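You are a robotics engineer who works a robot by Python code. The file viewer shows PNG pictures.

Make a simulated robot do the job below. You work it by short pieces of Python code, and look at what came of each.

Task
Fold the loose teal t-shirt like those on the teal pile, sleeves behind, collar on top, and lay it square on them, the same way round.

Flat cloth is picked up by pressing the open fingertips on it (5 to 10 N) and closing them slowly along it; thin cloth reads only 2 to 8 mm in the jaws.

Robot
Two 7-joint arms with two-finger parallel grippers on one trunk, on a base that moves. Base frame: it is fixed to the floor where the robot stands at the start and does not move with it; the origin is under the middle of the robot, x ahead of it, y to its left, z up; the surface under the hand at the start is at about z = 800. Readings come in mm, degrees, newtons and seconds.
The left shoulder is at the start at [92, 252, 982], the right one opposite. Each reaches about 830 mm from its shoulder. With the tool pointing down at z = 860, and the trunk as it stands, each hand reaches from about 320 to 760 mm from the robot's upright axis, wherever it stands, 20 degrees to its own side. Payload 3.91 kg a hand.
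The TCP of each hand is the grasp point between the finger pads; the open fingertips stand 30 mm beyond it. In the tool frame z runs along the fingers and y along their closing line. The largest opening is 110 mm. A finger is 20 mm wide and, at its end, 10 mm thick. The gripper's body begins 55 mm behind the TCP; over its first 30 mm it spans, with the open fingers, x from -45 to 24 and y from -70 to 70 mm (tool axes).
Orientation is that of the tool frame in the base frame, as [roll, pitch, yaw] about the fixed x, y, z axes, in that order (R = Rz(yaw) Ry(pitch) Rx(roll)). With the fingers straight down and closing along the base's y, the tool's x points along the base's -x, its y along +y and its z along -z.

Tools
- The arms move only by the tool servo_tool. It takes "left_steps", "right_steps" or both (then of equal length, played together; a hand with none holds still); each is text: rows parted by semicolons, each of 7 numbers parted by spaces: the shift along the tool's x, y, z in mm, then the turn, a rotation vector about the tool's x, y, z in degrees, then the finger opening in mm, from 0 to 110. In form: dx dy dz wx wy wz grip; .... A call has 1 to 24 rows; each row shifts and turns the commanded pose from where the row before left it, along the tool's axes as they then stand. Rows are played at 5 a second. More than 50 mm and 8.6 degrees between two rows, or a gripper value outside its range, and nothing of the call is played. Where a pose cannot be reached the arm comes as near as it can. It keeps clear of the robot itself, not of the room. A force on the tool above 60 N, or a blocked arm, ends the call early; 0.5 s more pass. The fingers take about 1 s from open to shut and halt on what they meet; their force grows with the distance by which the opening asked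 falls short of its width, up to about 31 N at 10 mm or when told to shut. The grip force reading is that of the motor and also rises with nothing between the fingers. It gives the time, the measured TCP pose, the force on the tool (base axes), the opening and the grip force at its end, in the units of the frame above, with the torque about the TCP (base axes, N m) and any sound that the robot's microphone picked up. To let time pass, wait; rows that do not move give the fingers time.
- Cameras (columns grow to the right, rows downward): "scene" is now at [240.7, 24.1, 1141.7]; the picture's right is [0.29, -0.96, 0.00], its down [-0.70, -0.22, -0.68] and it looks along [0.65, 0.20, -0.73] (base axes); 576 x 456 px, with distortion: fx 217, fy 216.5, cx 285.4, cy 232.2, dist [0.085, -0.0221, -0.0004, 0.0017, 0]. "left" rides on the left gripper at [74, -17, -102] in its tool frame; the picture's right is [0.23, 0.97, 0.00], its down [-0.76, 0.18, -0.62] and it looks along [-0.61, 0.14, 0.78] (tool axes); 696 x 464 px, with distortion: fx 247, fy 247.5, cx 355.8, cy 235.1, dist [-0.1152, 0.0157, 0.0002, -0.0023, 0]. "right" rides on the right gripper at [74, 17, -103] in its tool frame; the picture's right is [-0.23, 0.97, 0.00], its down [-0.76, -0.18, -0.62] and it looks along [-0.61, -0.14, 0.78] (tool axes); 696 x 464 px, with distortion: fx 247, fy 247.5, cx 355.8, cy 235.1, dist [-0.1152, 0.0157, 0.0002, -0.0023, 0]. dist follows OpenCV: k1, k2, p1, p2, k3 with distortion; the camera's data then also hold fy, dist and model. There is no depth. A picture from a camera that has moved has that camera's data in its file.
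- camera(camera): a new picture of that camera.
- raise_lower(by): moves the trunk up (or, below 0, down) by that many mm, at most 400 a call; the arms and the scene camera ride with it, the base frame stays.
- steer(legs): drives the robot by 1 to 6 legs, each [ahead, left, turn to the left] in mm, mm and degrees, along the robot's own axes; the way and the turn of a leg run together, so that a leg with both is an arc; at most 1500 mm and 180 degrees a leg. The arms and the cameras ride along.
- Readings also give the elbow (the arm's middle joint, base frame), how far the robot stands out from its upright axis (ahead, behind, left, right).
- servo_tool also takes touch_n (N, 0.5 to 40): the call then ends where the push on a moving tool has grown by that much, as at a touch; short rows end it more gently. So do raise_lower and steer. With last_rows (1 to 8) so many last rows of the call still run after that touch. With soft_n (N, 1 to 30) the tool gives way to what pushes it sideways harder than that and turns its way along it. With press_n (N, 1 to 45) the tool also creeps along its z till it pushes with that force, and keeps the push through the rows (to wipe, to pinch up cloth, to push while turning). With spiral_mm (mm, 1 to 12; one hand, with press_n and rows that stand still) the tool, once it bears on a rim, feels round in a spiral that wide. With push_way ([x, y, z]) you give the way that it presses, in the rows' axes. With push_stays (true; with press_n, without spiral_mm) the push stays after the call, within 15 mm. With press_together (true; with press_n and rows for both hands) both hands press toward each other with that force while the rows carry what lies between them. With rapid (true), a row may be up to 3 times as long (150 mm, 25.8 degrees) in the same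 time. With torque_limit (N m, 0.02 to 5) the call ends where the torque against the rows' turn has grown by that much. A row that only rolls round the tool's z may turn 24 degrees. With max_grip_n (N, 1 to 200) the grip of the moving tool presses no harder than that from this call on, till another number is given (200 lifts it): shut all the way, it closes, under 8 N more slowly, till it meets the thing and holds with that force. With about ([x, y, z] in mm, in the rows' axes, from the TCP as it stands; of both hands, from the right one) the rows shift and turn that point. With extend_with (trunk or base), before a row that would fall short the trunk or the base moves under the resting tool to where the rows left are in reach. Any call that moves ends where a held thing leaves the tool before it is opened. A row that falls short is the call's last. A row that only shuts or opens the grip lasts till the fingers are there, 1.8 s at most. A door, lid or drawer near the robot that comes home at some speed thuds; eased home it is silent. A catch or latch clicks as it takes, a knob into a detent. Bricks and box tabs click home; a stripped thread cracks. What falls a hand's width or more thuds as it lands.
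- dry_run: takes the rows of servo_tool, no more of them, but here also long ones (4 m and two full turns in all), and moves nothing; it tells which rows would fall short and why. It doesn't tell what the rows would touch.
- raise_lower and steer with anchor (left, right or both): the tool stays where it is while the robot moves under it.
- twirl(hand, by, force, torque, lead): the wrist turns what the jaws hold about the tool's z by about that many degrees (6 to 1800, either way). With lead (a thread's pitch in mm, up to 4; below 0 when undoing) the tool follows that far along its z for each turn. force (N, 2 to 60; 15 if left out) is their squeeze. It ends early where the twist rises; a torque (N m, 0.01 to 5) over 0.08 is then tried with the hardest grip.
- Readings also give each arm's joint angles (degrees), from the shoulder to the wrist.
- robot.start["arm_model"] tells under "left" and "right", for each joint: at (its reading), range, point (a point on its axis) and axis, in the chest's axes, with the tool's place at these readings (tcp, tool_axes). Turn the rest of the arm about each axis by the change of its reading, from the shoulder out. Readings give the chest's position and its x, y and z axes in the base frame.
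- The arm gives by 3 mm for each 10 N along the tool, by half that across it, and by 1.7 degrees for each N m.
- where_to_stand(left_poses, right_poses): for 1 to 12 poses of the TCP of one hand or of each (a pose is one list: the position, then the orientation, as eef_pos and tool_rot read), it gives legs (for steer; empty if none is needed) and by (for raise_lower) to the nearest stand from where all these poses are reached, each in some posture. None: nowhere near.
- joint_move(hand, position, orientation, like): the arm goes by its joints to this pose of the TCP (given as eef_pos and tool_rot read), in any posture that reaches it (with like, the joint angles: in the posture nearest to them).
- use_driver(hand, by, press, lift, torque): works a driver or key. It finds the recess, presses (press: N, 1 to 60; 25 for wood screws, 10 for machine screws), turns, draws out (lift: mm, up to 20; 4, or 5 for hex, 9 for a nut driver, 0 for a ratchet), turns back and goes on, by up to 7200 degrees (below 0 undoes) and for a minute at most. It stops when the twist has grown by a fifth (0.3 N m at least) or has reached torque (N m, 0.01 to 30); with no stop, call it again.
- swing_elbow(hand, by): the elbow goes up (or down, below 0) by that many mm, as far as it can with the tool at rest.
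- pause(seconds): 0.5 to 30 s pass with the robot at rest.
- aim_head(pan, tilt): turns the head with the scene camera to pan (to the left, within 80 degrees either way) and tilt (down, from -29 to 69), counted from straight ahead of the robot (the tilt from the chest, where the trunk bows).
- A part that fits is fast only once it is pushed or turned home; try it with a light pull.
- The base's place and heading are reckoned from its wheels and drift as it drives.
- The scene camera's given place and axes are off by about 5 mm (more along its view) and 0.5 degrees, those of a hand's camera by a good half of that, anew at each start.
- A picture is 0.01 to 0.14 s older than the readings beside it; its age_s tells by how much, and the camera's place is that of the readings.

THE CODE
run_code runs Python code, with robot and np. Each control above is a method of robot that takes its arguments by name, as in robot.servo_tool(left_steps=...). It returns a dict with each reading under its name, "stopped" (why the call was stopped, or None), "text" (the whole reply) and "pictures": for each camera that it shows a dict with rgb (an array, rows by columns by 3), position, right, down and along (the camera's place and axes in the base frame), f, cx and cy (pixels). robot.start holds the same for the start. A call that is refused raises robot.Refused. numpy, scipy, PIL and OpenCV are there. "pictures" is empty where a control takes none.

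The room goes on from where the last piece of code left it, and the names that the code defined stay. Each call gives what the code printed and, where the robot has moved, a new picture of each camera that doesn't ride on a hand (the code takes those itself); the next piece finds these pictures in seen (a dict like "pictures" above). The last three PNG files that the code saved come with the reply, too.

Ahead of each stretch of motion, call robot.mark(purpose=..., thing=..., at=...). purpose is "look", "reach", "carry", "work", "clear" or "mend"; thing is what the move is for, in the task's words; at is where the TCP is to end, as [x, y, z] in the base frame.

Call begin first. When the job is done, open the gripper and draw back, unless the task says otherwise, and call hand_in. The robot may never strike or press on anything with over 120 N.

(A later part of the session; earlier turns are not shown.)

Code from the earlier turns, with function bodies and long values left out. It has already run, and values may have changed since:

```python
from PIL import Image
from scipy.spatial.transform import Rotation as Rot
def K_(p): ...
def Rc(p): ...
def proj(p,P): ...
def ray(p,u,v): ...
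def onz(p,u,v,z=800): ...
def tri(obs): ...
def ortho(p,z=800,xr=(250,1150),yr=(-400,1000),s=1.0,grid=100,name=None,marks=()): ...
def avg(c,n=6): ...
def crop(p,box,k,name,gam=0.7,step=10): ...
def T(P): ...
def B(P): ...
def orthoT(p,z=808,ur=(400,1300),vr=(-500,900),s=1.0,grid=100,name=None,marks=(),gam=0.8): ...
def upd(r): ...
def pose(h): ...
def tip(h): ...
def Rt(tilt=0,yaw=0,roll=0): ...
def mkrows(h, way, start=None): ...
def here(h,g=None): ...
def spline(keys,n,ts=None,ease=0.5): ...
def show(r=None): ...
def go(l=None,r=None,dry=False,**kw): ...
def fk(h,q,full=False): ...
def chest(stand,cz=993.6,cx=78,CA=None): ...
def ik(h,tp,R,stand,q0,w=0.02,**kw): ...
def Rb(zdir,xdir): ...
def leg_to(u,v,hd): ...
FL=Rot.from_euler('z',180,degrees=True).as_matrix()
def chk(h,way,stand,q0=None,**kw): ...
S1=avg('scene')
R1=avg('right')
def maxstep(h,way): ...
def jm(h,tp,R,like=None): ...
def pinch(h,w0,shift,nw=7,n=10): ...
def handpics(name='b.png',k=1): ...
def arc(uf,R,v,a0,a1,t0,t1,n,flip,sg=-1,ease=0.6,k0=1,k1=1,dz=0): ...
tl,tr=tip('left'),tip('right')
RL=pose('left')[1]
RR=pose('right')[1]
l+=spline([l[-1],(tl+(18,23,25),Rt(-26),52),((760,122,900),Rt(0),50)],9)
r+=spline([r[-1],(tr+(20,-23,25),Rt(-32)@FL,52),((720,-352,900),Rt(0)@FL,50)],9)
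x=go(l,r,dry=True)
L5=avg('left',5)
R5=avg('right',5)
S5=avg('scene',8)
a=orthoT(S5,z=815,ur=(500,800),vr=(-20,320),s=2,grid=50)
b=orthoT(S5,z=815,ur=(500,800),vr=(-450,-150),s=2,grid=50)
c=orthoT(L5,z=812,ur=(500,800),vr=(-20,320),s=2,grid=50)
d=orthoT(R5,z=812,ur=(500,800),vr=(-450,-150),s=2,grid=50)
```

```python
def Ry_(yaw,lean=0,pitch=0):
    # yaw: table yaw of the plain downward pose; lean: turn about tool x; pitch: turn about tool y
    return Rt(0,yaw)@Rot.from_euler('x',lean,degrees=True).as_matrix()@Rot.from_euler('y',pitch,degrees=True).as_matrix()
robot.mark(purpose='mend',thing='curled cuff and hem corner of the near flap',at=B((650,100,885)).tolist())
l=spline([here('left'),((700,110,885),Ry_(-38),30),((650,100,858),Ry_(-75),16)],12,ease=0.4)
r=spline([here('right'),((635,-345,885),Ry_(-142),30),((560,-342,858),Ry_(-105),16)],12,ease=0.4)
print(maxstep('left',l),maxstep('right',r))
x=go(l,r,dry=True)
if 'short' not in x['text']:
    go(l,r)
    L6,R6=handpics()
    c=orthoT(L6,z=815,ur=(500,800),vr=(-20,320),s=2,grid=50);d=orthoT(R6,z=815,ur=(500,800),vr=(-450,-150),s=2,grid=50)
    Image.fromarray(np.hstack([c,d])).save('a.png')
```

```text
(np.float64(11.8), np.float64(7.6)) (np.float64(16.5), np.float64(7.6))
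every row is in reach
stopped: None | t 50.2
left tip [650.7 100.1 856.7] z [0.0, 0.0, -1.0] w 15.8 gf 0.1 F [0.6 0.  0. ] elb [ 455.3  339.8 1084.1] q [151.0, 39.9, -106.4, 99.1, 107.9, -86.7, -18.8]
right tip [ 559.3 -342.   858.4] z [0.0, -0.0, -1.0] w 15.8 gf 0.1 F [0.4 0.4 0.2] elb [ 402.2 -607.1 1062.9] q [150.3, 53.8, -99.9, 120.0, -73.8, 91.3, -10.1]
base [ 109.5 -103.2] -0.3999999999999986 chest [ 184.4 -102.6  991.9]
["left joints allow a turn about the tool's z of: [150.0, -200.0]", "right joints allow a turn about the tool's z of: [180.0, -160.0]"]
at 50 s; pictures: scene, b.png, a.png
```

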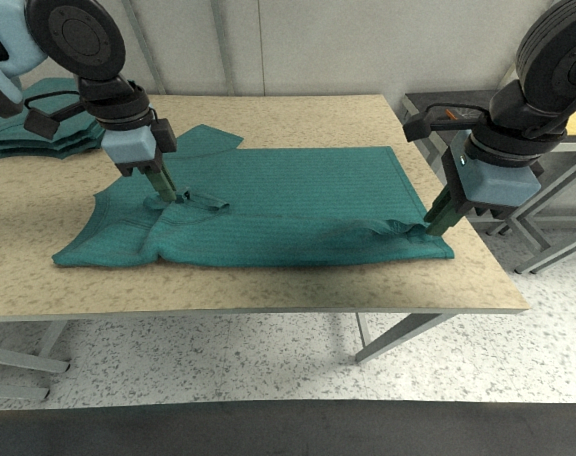

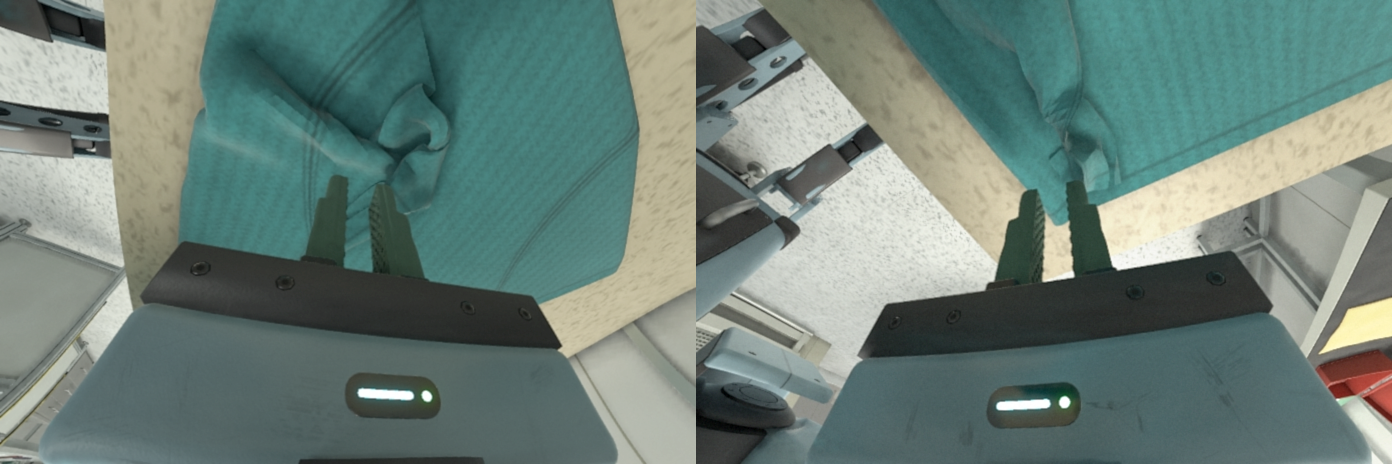

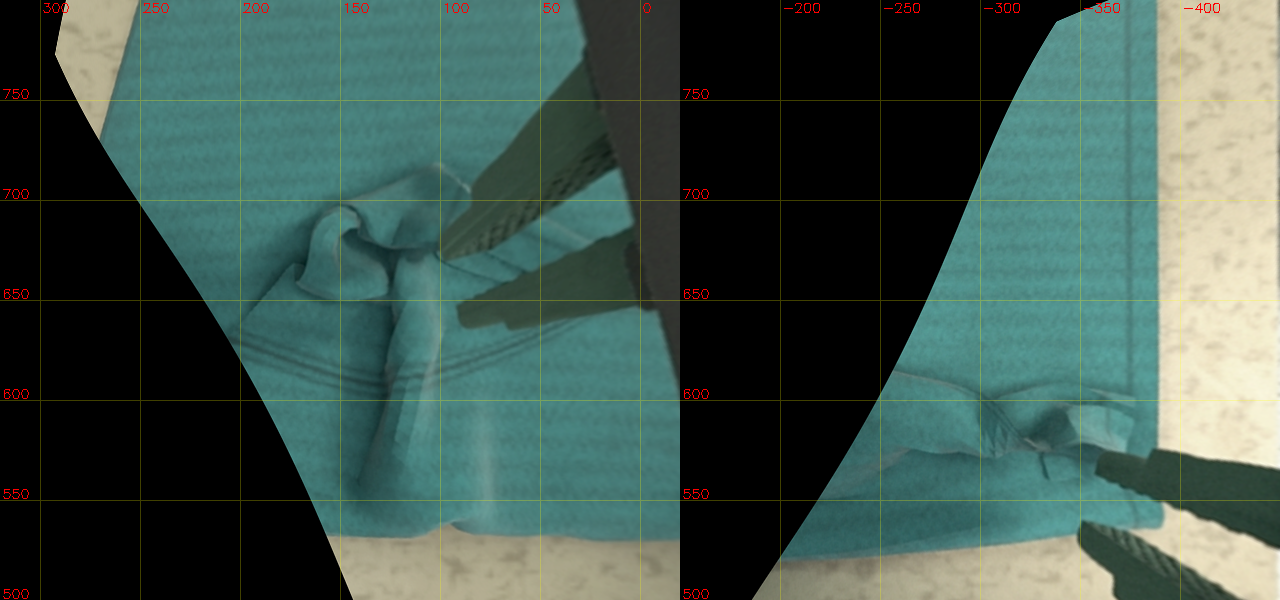

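```python
def lean_for(w,dh=2.5): return -np.degrees(np.arcsin(dh/(w+10)))
go(spline([here('left',16),((652,92,821),Ry_(-75,lean_for(16)),16)],5),spline([here('right',16),((560,-345,821),Ry_(-105,lean_for(16)),16)],5))
r=go([here('left',16)]*8,[here('right',16)]*8,press_n=4)
print(T(r['left_torque'])*1000,T(r['right_torque'])*1000)
L6,R6=handpics()
```

```text
stopped: None | t 51.5
left tip [650.8  92.  821.7] z [0.09, 0.02, -1.0] w 15.8 gf 0.0 F [0.9 0.1 0.2] elb [ 457.6  341.1 1073.9] q [148.7, 40.2, -108.2, 104.8, 100.1, -81.0, -13.2]
right tip [ 559.8 -345.1  819.9] z [0.09, -0.02, -1.0] w 15.8 gf 0.1 F [-0.1  0.   0.2] elb [ 397.7 -614.1 1051. ] q [148.1, 55.7, -103.5, 125.7, -83.2, 85.8, -6.6]
base [ 109.5 -103.2] -0.3999999999999986 chest [ 184.1 -102.6  992.5]
["left joints allow a turn about the tool's z of: [160.0, -190.0]", "right joints allow a turn about the tool's z of: [180.0, -160.0]"]
stopped: None | t 53.5
left tip [652.2  92.  808.7] z [0.09, 0.02, -1.0] w 15.8 gf 0.1 F [0.6 0.3 1.1] elb [ 460.9  341.2 1067.1] q [147.3, 40.2, -108.6, 104.9, 98.8, -79.9, -12.9]
right tip [ 560.9 -344.8  810.6] z [0.09, -0.02, -1.0] w 15.8 gf 0.1 F [-0.   0.2  1.4] elb [ 399.1 -613.4 1047. ] q [146.9, 55.7, -104.0, 125.8, -84.5, 85.0, -6.4]
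base [ 109.5 -103.2] -0.3999999999999986 chest [ 184.2 -102.5  992.5]
["left joints allow a turn about the tool's z of: [160.0, -190.0]", "right joints allow a turn about the tool's z of: [180.0, -160.0]"]
[-20.7  69.1  10. ] [-25.  -13.3   0. ]
at 54 s; pictures: scene, b.png
```

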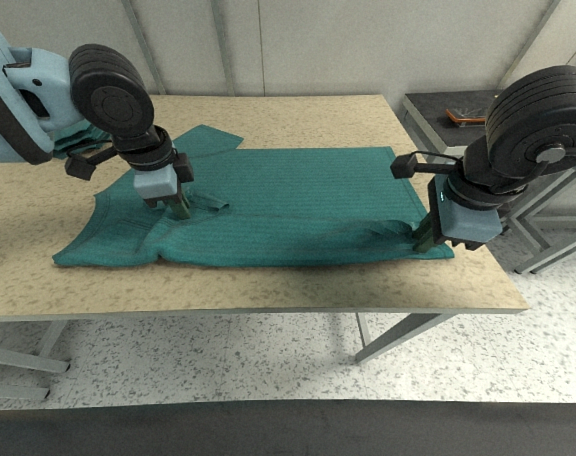

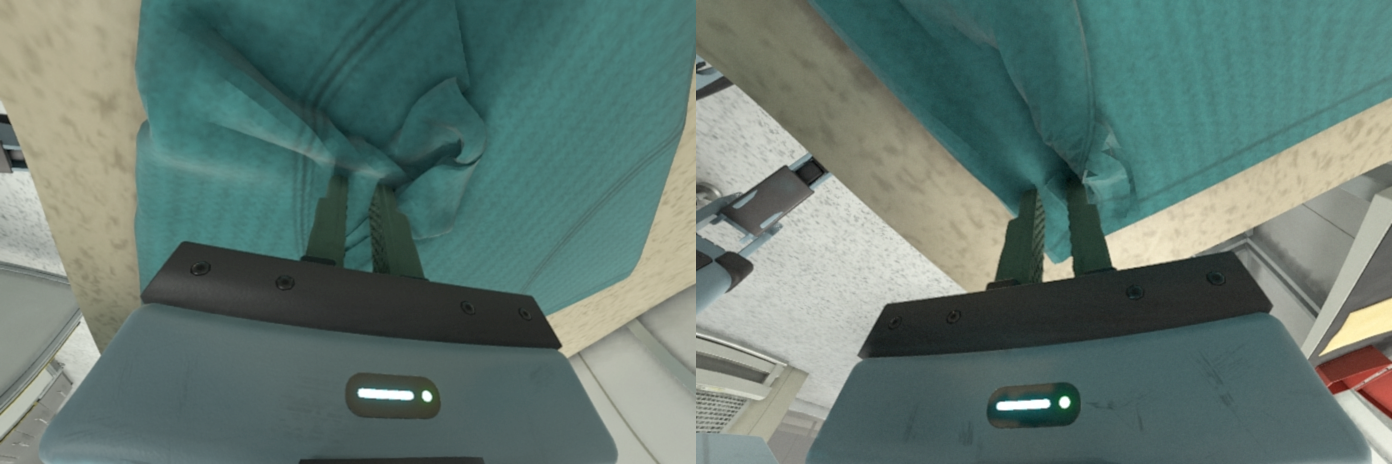

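```python
def spread(h,yaw,w0,w1,n,nw=3,dh=2.5,fixed=-1):
    t=tip(h); d=np.array([np.cos(np.radians(yaw+90)),np.sin(np.radians(yaw+90)),0])
    out=[(t,Ry_(yaw,-fixed*lean_for(w0,dh)),w0)]*nw
    for k in range(1,n+1):
        w=w0+(w1-w0)*k/n; out.append((t-fixed*d*(w-w0)/2,Ry_(yaw,-fixed*lean_for(w,dh)),w))
    return out
r=go(spread('left',-75,16,62,6,4),spread('right',-105,16,62,6,4),press_n=4)
print(T(r['left_torque'])*1000,T(r['right_torque'])*1000)
L6,R6=handpics()
S5=avg('scene',3);crop(S5,(20,100,480,320),3,'c.png',step=50)
```

```text
stopped: None | t 56.1
left tip [674.3  98.3 808.1] z [0.04, 0.01, -1.0] w 62.5 gf 0.0 F [-0.7 -0.7  2.8] elb [ 469.4  331.2 1060. ] q [145.2, 38.2, -107.6, 96.7, 101.5, -81.9, -19.1]
right tip [ 582.4 -350.3  807.9] z [0.03, -0.01, -1.0] w 61.8 gf 0.1 F [-1.2  0.7  3.1] elb [ 409.7 -606.2 1042.9] q [145.2, 53.7, -103.6, 118.3, -81.7, 86.0, -12.0]
base [ 109.5 -103.2] -0.3999999999999986 chest [ 183.9 -102.5  992.5]
["left joints allow a turn about the tool's z of: [150.0, -200.0]", "right joints allow a turn about the tool's z of: [180.0, -160.0]"]
[-20.7  69.1   0. ] [16.8 89.   0. ]
at 56 s; pictures: scene, b.png, c.png
```

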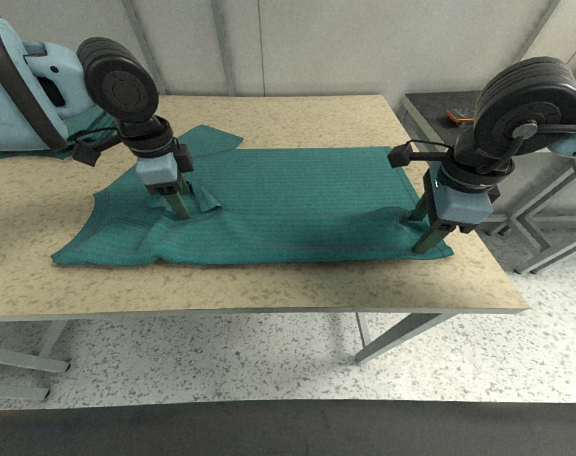

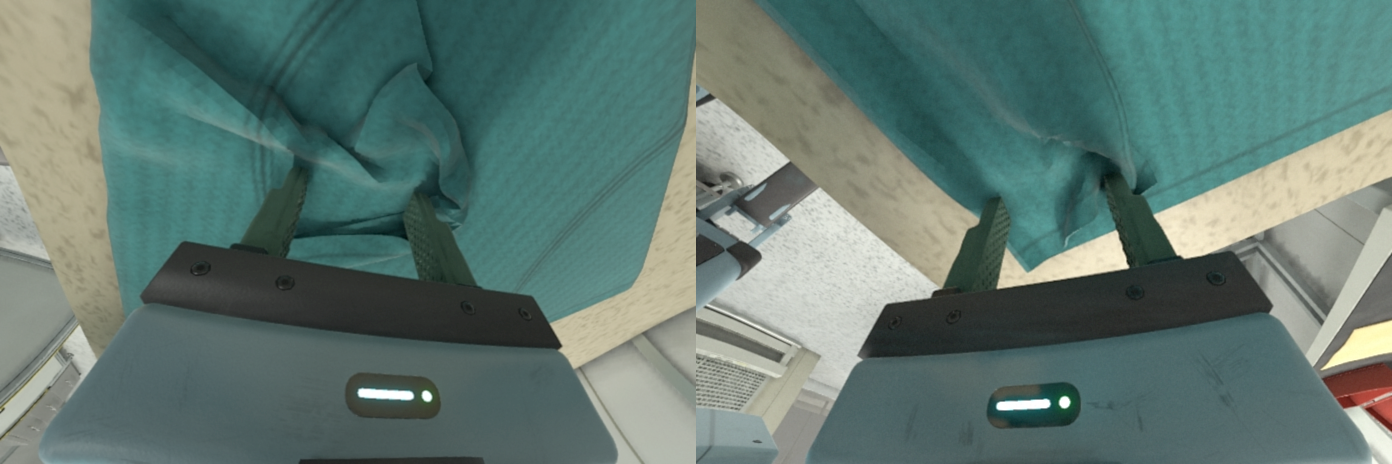

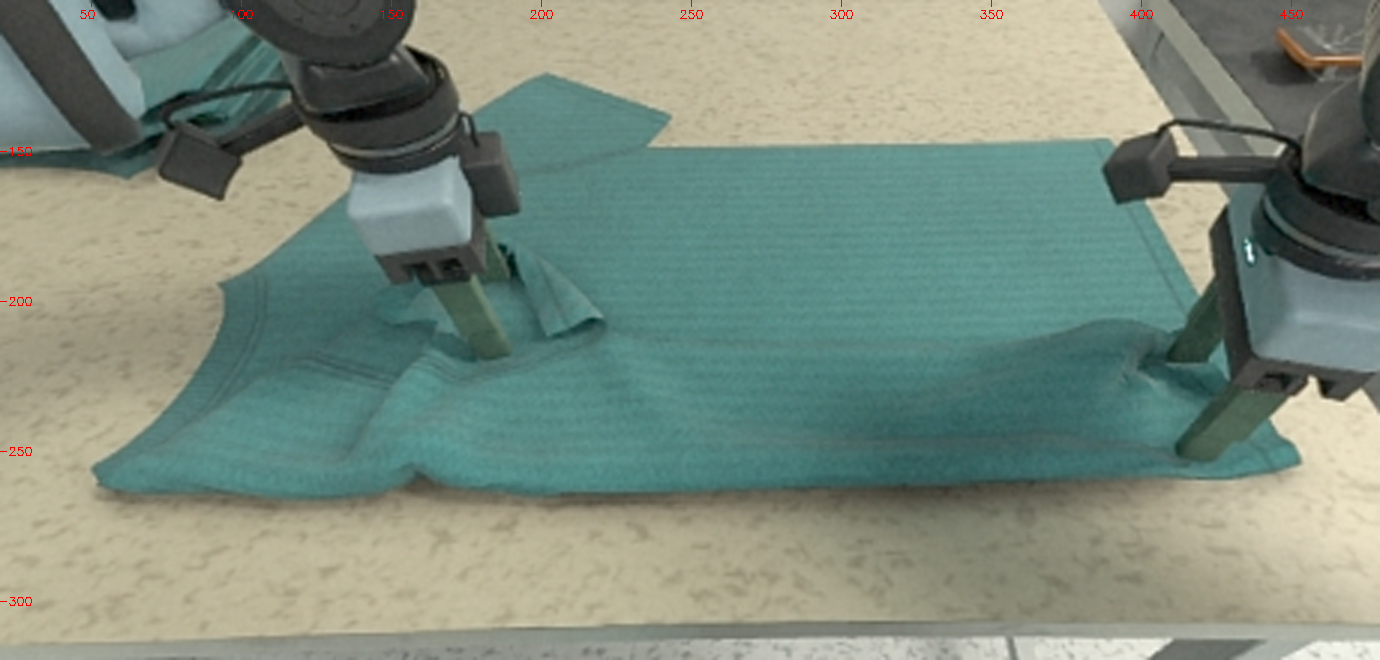

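```python
r=go(spread('left',-75,62,110,6,0,dh=2),spread('right',-105,62,110,6,0,dh=2),press_n=4)
tl,tr=tip('left'),tip('right')
robot.mark(purpose='reach',thing='far sleeve and far hem corner of the t-shirt',at=B((760,115,915)).tolist())
l=spline([here('left',110),(tl+(4,1,25),Ry_(-76),110),((750,115,890),Ry_(-90),90)],7)
r=spline([here('right',110),(tr+(4,-1,25),Ry_(-104),110),((660,-355,890),Ry_(-90),90)],7)
go(l,r)
L6,R6=handpics()
S5=avg('scene',3);crop(S5,(20,100,480,320),3,'c.png',step=50)
c=orthoT(L6,z=810,ur=(480,800),vr=(-20,320),s=2,grid=50);d=orthoT(R6,z=810,ur=(480,800),vr=(-450,-150),s=2,grid=50)
Image.fromarray(np.hstack([c,d])).save('a.png')
```

```text
stopped: None | t 57.8
left tip [697.1 104.6 807.2] z [0.02, 0.0, -1.0] w 110.0 gf 0.1 F [-0.6  0.4  3.2] elb [ 477.8  321.2 1054.2] q [143.5, 36.3, -106.8, 89.4, 102.8, -83.3, -24.3]
right tip [ 605.8 -357.   807.8] z [0.01, 0.0, -1.0] w 110.0 gf 0.1 F [-1.2  0.7  2.9] elb [ 416.  -602.1 1039.9] q [143.8, 52.5, -103.0, 112.2, -80.8, 86.3, -17.1]
base [ 109.5 -103.2] -0.3999999999999986 chest [ 183.9 -102.5  992.5]
["left joints allow a turn about the tool's z of: [140.0, -200.0]", "right joints allow a turn about the tool's z of: [190.0, -150.0]"]
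stopped: None | t 59.7
left tip [750.8 115.6 889.8] z [0.0, -0.0, -1.0] w 90.0 gf 0.1 F [ 0.7  0.4 -0.2] elb [ 492.1  282.5 1078.1] q [146.4, 28.7, -102.1, 67.7, 106.8, -94.1, -52.1]
right tip [ 659.3 -354.2  888.9] z [0.01, -0.0, -1.0] w 90.0 gf 0.1 F [-0.4  0.2 -0.1] elb [ 440.1 -568.3 1068. ] q [147.4, 44.7, -97.1, 95.1, -75.0, 96.1, -39.9]
base [ 109.5 -103.2] -0.3999999999999986 chest [ 184.  -102.6  992.8]
["left joints allow a turn about the tool's z of: [120.0, -230.0]", "right joints allow a turn about the tool's z of: [220.0, -130.0]"]
at 60 s; pictures: scene, b.png, c.png, a.png
```

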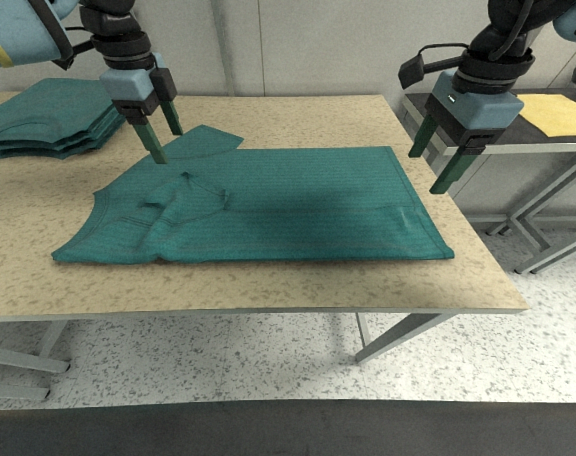

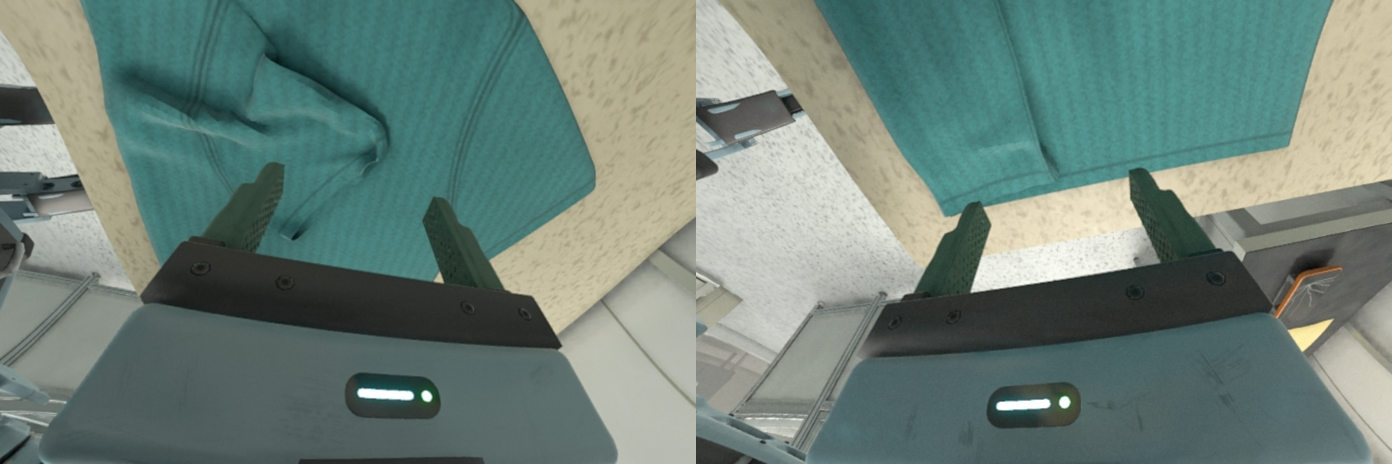

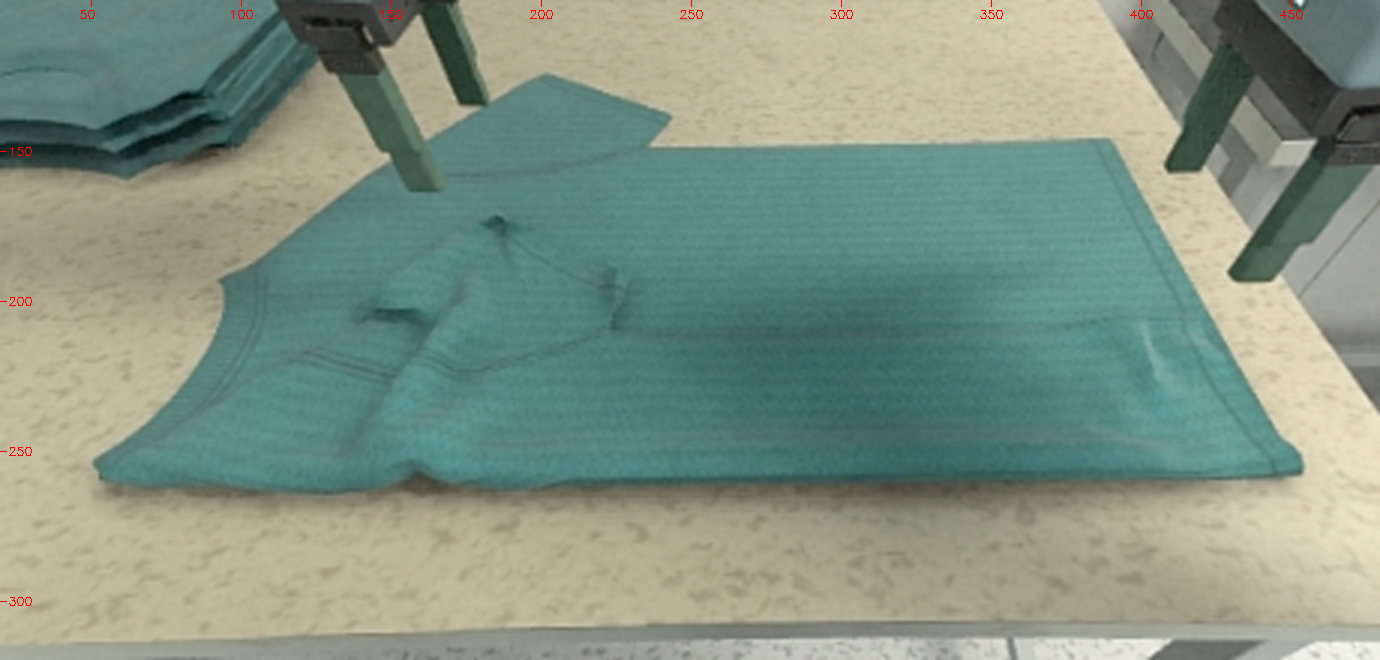

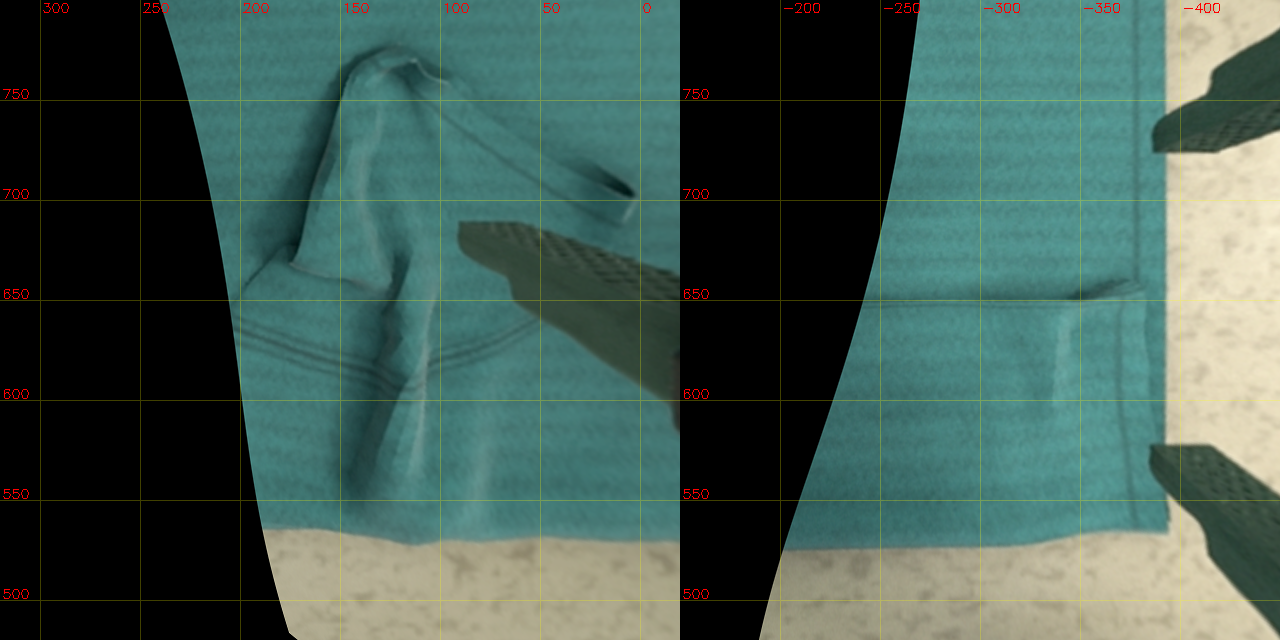

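```python
S6=avg('scene',8)
orthoT(S6,z=808,ur=(430,1050),vr=(-450,350),s=1.7,grid=50,name='a.png')
orthoT(L5,z=858,ur=(750,1250),vr=(300,750),s=2,grid=50,name='b.png')
a=orthoT(R1,z=860,ur=(750,1250),vr=(300,750),s=1.5,grid=50);b=orthoT(S1,z=860,ur=(750,1250),vr=(300,750),s=1.5,grid=50)
Image.fromarray(np.hstack([a,b])).save('c.png')
```

```text
at 60 s; pictures: a.png, b.png, c.png
```

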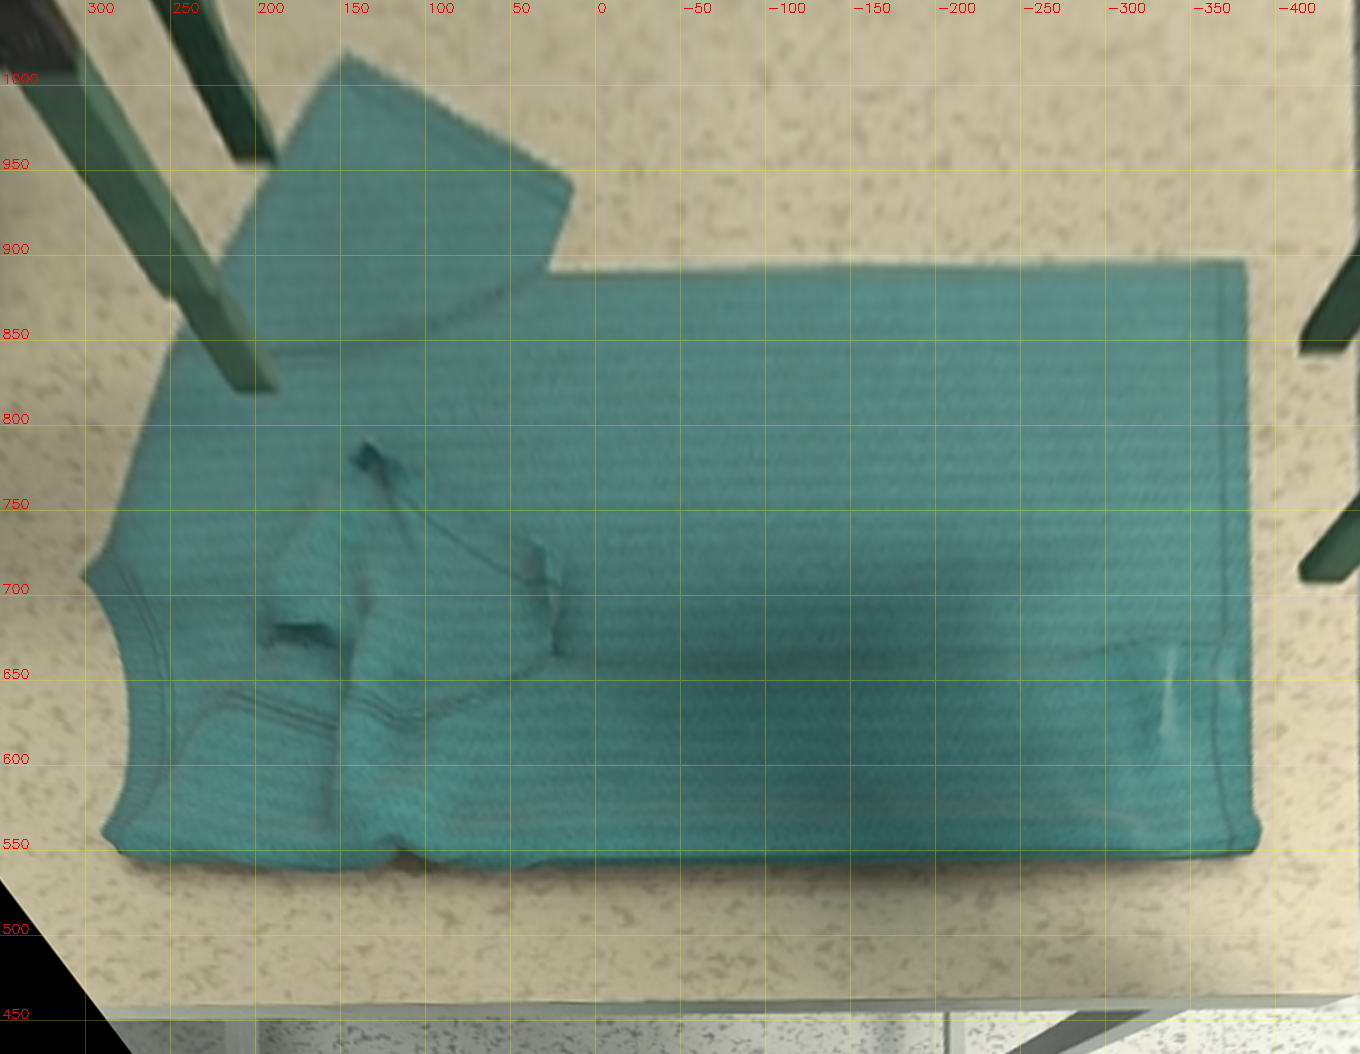

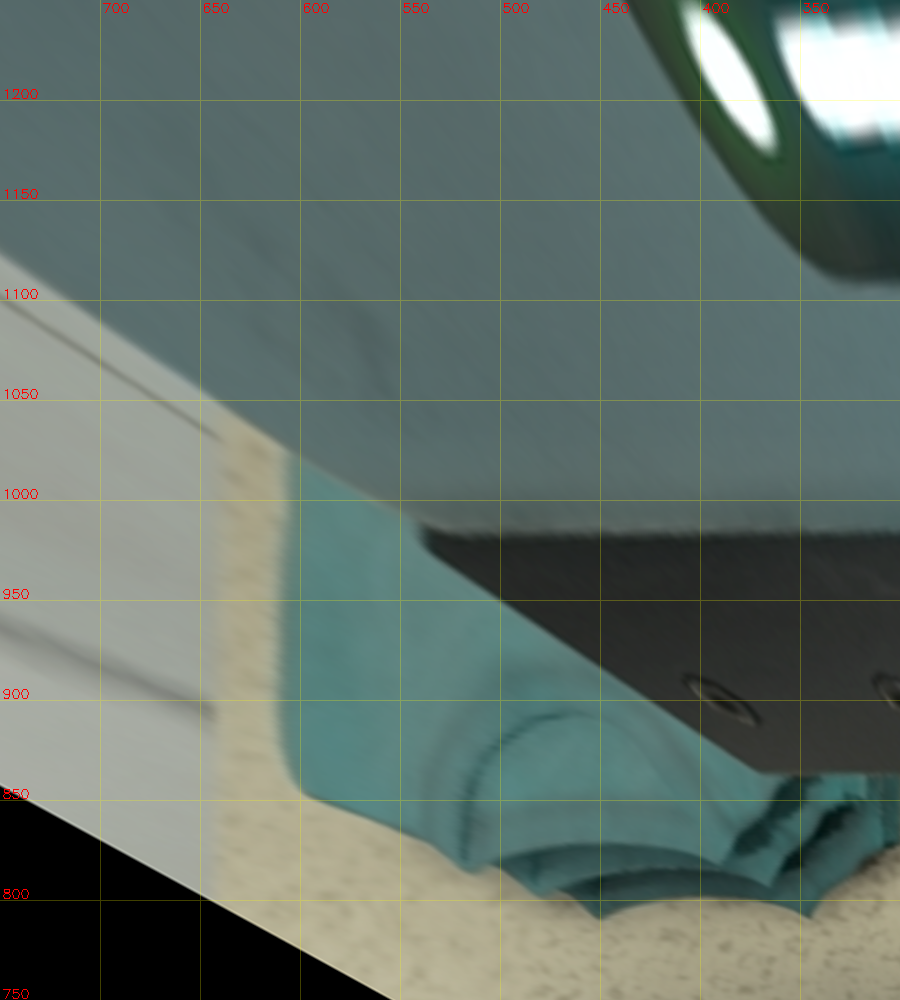

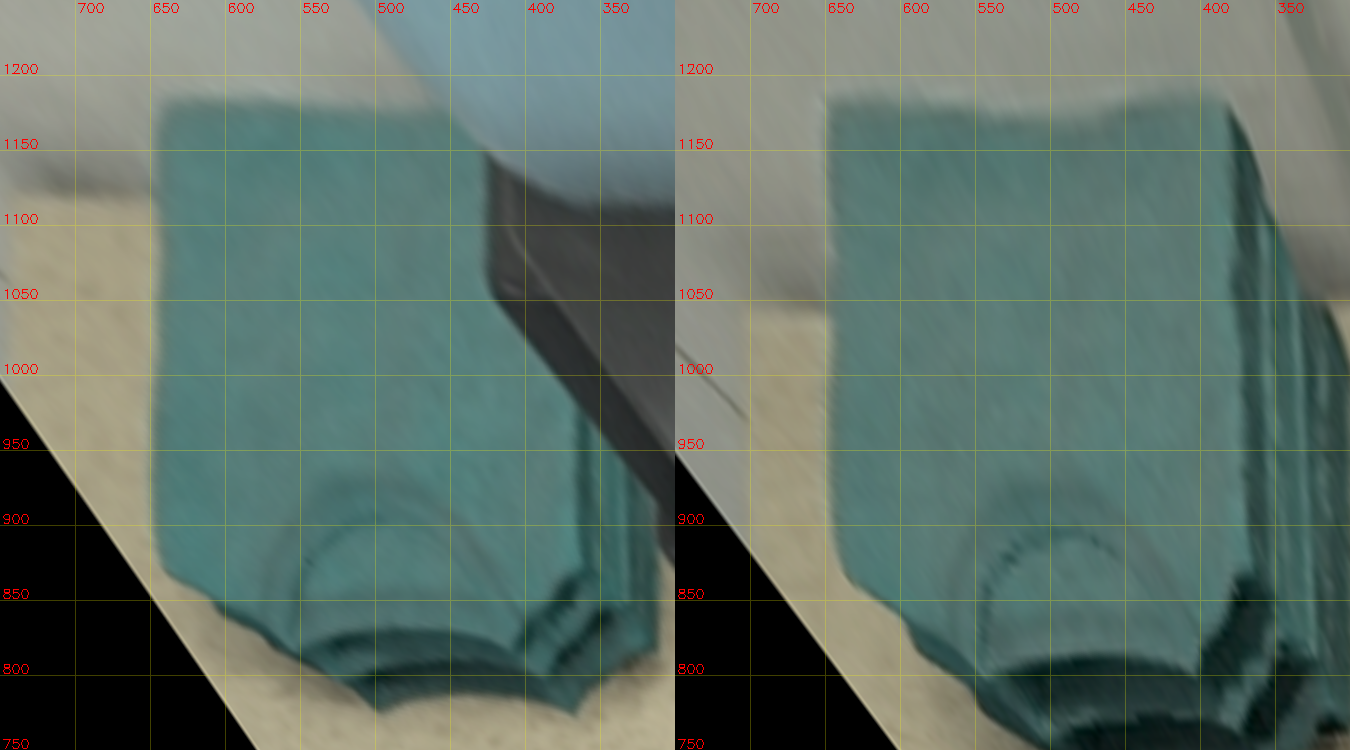

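```python
def two(Pp,Pm,z,dh=0):
    # Pp: finger on the tool's +y side, Pm: on its -y side; dh: how much lower the +y finger is
    Pp=np.array(Pp,float);Pm=np.array(Pm,float); d=Pp-Pm; s=np.linalg.norm(d)
    yaw=np.degrees(np.arctan2(d[1],d[0]))-90
    c=(Pp+Pm)/2
    return (np.array([c[0],c[1],z]),Ry_(yaw,np.degrees(np.arcsin(dh/s))),float(np.clip(s-10,0,110)))
robot.mark(purpose='mend',thing='near fold of the t-shirt: roll it out to the pile width',at=B((632,210,838)).tolist())
PL,QL0,QL1=(666,226),(600,196),(547,228)
PR,QR0,QR1=(665,-305),(600,-305),(545,-305)
a=two(PL,QL0,835,2);b=two(PR,QR0,835,2)
l=spline([here('left'),((670,190,868),a[1],a[2]),a],8); r=spline([here('right'),b],8)
go(l,r)
L6,R6=handpics()
c=orthoT(L6,z=808,ur=(480,800),vr=(20,340),s=2,grid=50,marks=[PL,QL0,QL1]);d=orthoT(R6,z=808,ur=(480,800),vr=(-450,-150),s=2,grid=50,marks=[PR,QR0,QR1])
Image.fromarray(np.hstack([c,d])).save('a.png')
```

```text
stopped: None | t 61.8
left tip [632.  210.7 834.7] z [-0.03, -0.01, -1.0] w 63.0 gf 0.0 F [0.5 0.  0.1] elb [ 399.1  409.2 1052. ] q [149.4, 56.1, -107.1, 102.6, 104.1, -89.7, -20.6]
right tip [ 632.6 -305.4  835. ] z [-0.03, -0.01, -1.0] w 54.8 gf 0.0 F [-0.2 -0.   0.1] elb [ 457.  -553.9 1055.1] q [144.1, 41.4, -100.2, 102.3, -75.9, 89.7, -30.9]
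base [ 109.5 -103.2] -0.3999999999999986 chest [ 184.2 -102.7  992.3]
["left joints allow a turn about the tool's z of: [150.0, -190.0]", "right joints allow a turn about the tool's z of: [210.0, -140.0]"]
at 62 s; pictures: scene, b.png, a.png
```

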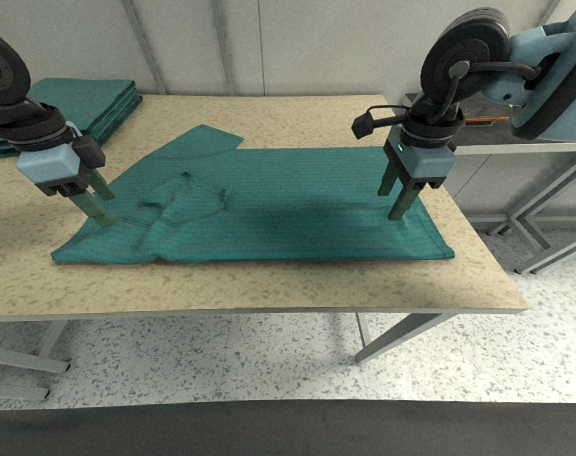

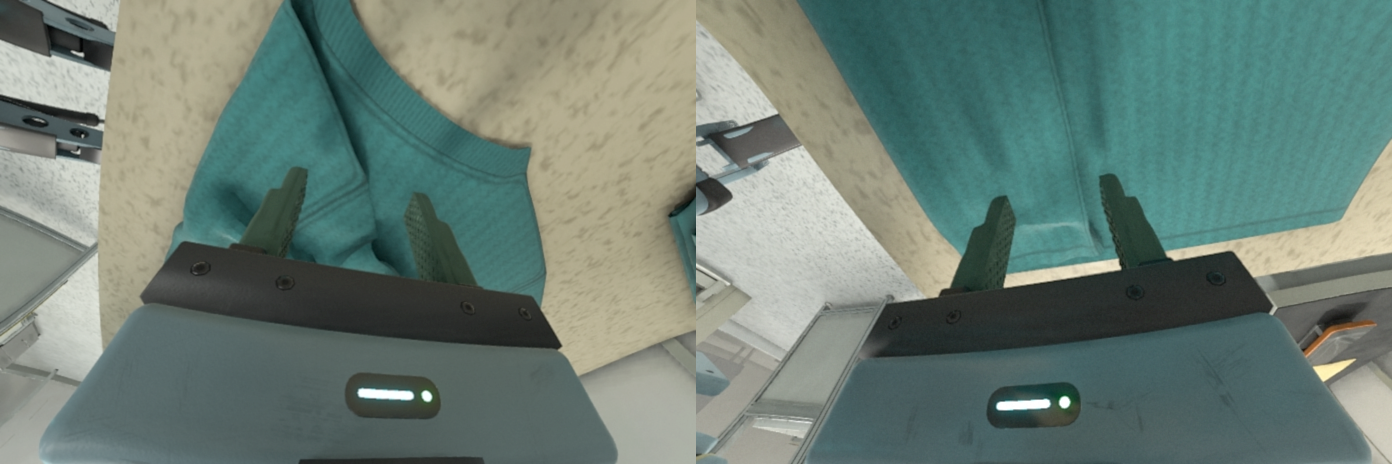

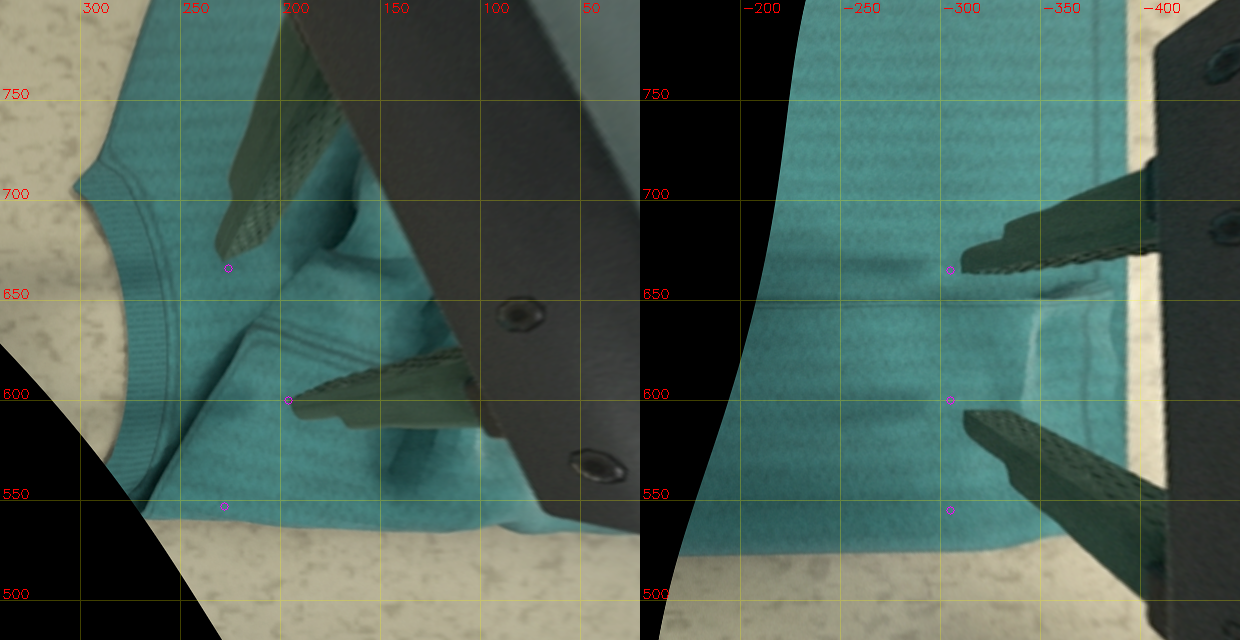

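```python
go(spline([here('left',a[2]),two(PL,QL0,810,2)],4),spline([here('right',b[2]),two(PR,QR0,810,2)],4))
def sweep(h,P,Q0,Q1,s0,s1,n,nw,dh,plus=True):
    z=tip(h)[2]; Q0=np.array(Q0,float);Q1=np.array(Q1,float)
    f=lambda s: two(P,Q0+(Q1-Q0)*s,z,dh) if plus else two(Q0+(Q1-Q0)*s,P,z,dh)
    return [f(s0)]*nw+[f(s0+(s1-s0)*k/n) for k in range(1,n+1)]
r=go(sweep('left',PL,QL0,QL1,0,.55,5,6,2),sweep('right',PR,QR0,QR1,0,.55,5,6,2),press_n=4)
L6,R6=handpics()
S5=avg('scene',3);crop(S5,(20,100,480,320),3,'c.png',step=50)
orthoT(S5,z=808,ur=(430,1050),vr=(-450,350),s=1.7,grid=50,name='a.png')
```

```text
stopped: None | t 62.9
left tip [633.4 210.8 810.2] z [-0.03, -0.01, -1.0] w 63.0 gf 0.1 F [0.5 0.2 0.1] elb [ 401.3  409.5 1042.1] q [146.7, 56.3, -107.6, 103.1, 102.0, -87.3, -20.4]
right tip [ 632.9 -305.3  809.7] z [-0.03, 0.0, -1.0] w 54.8 gf 0.0 F [-0.1  0.3  0. ] elb [ 458.4 -556.3 1043. ] q [141.5, 41.9, -100.9, 103.2, -78.1, 87.2, -30.1]
base [ 109.5 -103.2] -0.3999999999999986 chest [ 184.3 -102.7  992.2]
["left joints allow a turn about the tool's z of: [150.0, -190.0]", "right joints allow a turn about the tool's z of: [210.0, -140.0]"]
stopped: None | t 65.5
left tip [618.7 219.1 805.4] z [-0.02, -0.0, -1.0] w 86.0 gf 0.2 F [ 1.8 -1.2  4.2] elb [ 388.8  420.6 1034.2] q [145.5, 59.5, -106.1, 106.9, 99.8, -87.9, -36.5]
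right tip [ 617.9 -304.3  806.2] z [-0.02, -0.0, -1.0] w 85.0 gf 0.2 F [1.2 0.2 3.8] elb [ 454.3 -562.4 1041. ] q [141.4, 43.1, -100.8, 106.9, -78.9, 86.9, -28.0]
base [ 109.5 -103.2] -0.3999999999999986 chest [ 183.8 -102.7  992.3]
["left joints allow a turn about the tool's z of: [130.0, -210.0]", "right joints allow a turn about the tool's z of: [200.0, -140.0]"]
at 66 s; pictures: scene, b.png, c.png, a.png
```

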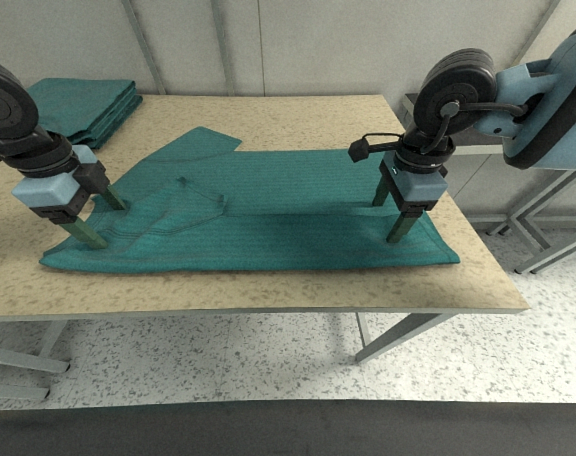

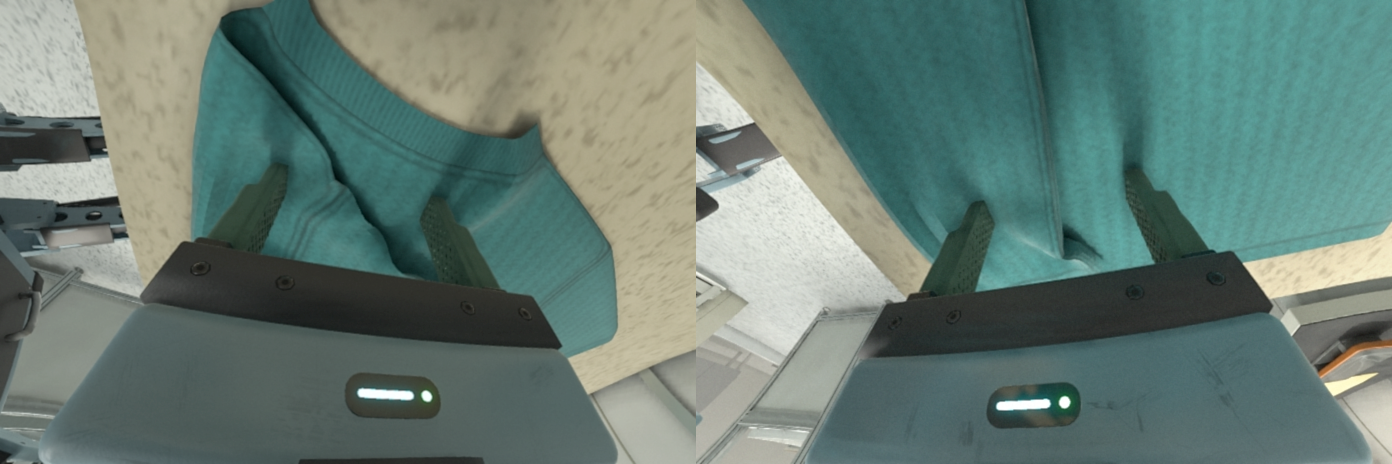

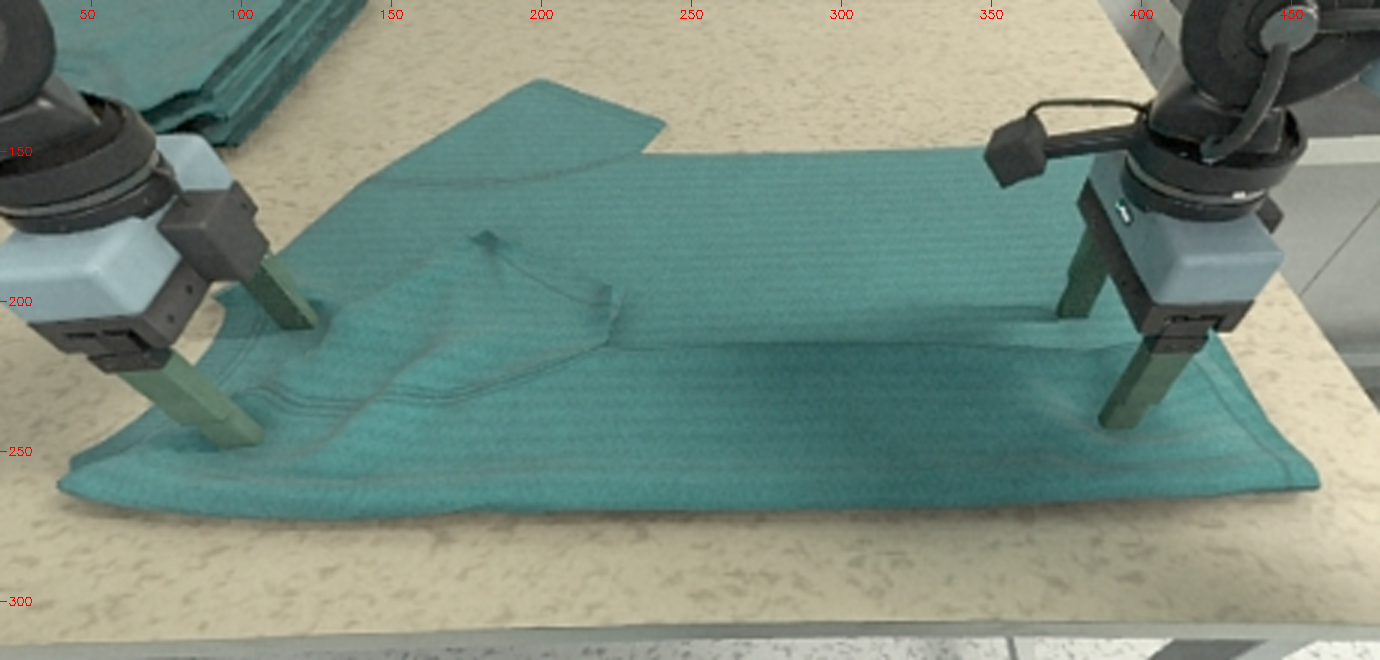

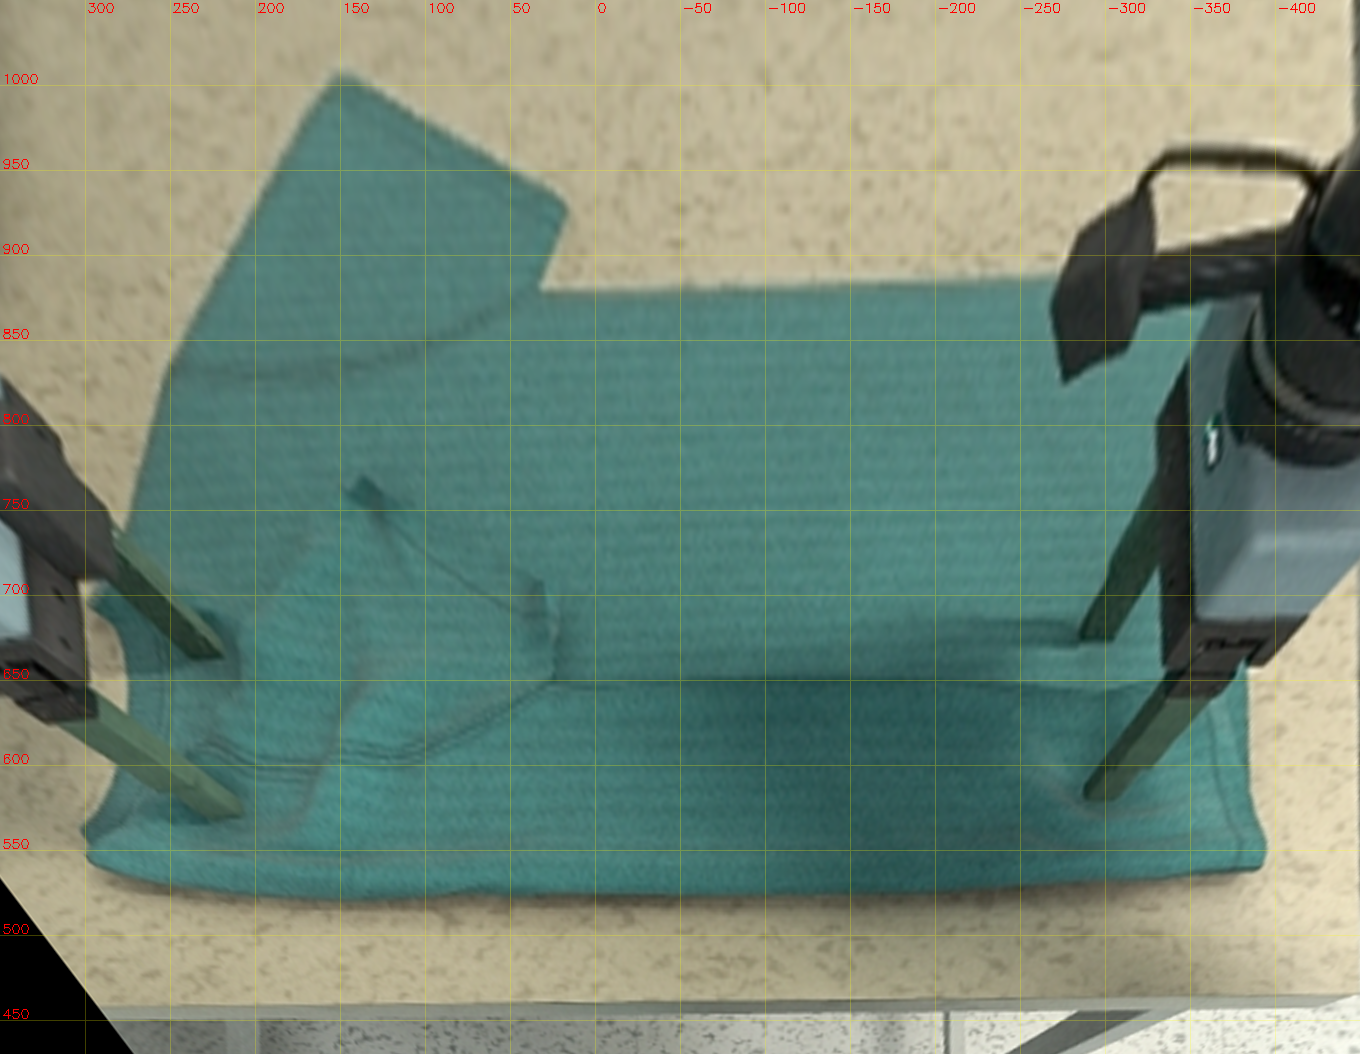

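```python
r=go(sweep('left',PL,QL0,(547,222),.57,1,5,1,3.2),sweep('right',PR,QR0,QR1,.55,1,5,1,3.2),press_n=4)
L6,R6=handpics()
S5=avg('scene',3);crop(S5,(20,100,480,320),3,'c.png',step=50)
orthoT(S5,z=808,ur=(430,1050),vr=(-450,350),s=1.7,grid=50,name='a.png')
```

```text
stopped: None | t 67.4
left tip [607.6 223.9 805.5] z [-0.02, -0.0, -1.0] w 109.5 gf 0.2 F [ 2.  -0.3  4.4] elb [ 380.2  426.6 1030.9] q [145.3, 61.4, -105.5, 109.0, 99.6, -89.0, -41.7]
right tip [ 605.2 -305.1  806. ] z [-0.02, 0.0, -1.0] w 109.8 gf 0.0 F [1.1 0.5 4.3] elb [ 448.6 -567.9 1040.1] q [141.5, 44.6, -100.5, 110.1, -79.0, 86.7, -26.2]
base [ 109.5 -103.2] -0.3999999999999986 chest [ 184.  -102.8  992.3]
["left joints allow a turn about the tool's z of: [130.0, -210.0]", "right joints allow a turn about the tool's z of: [200.0, -140.0]"]
at 68 s; pictures: scene, b.png, c.png, a.png
```

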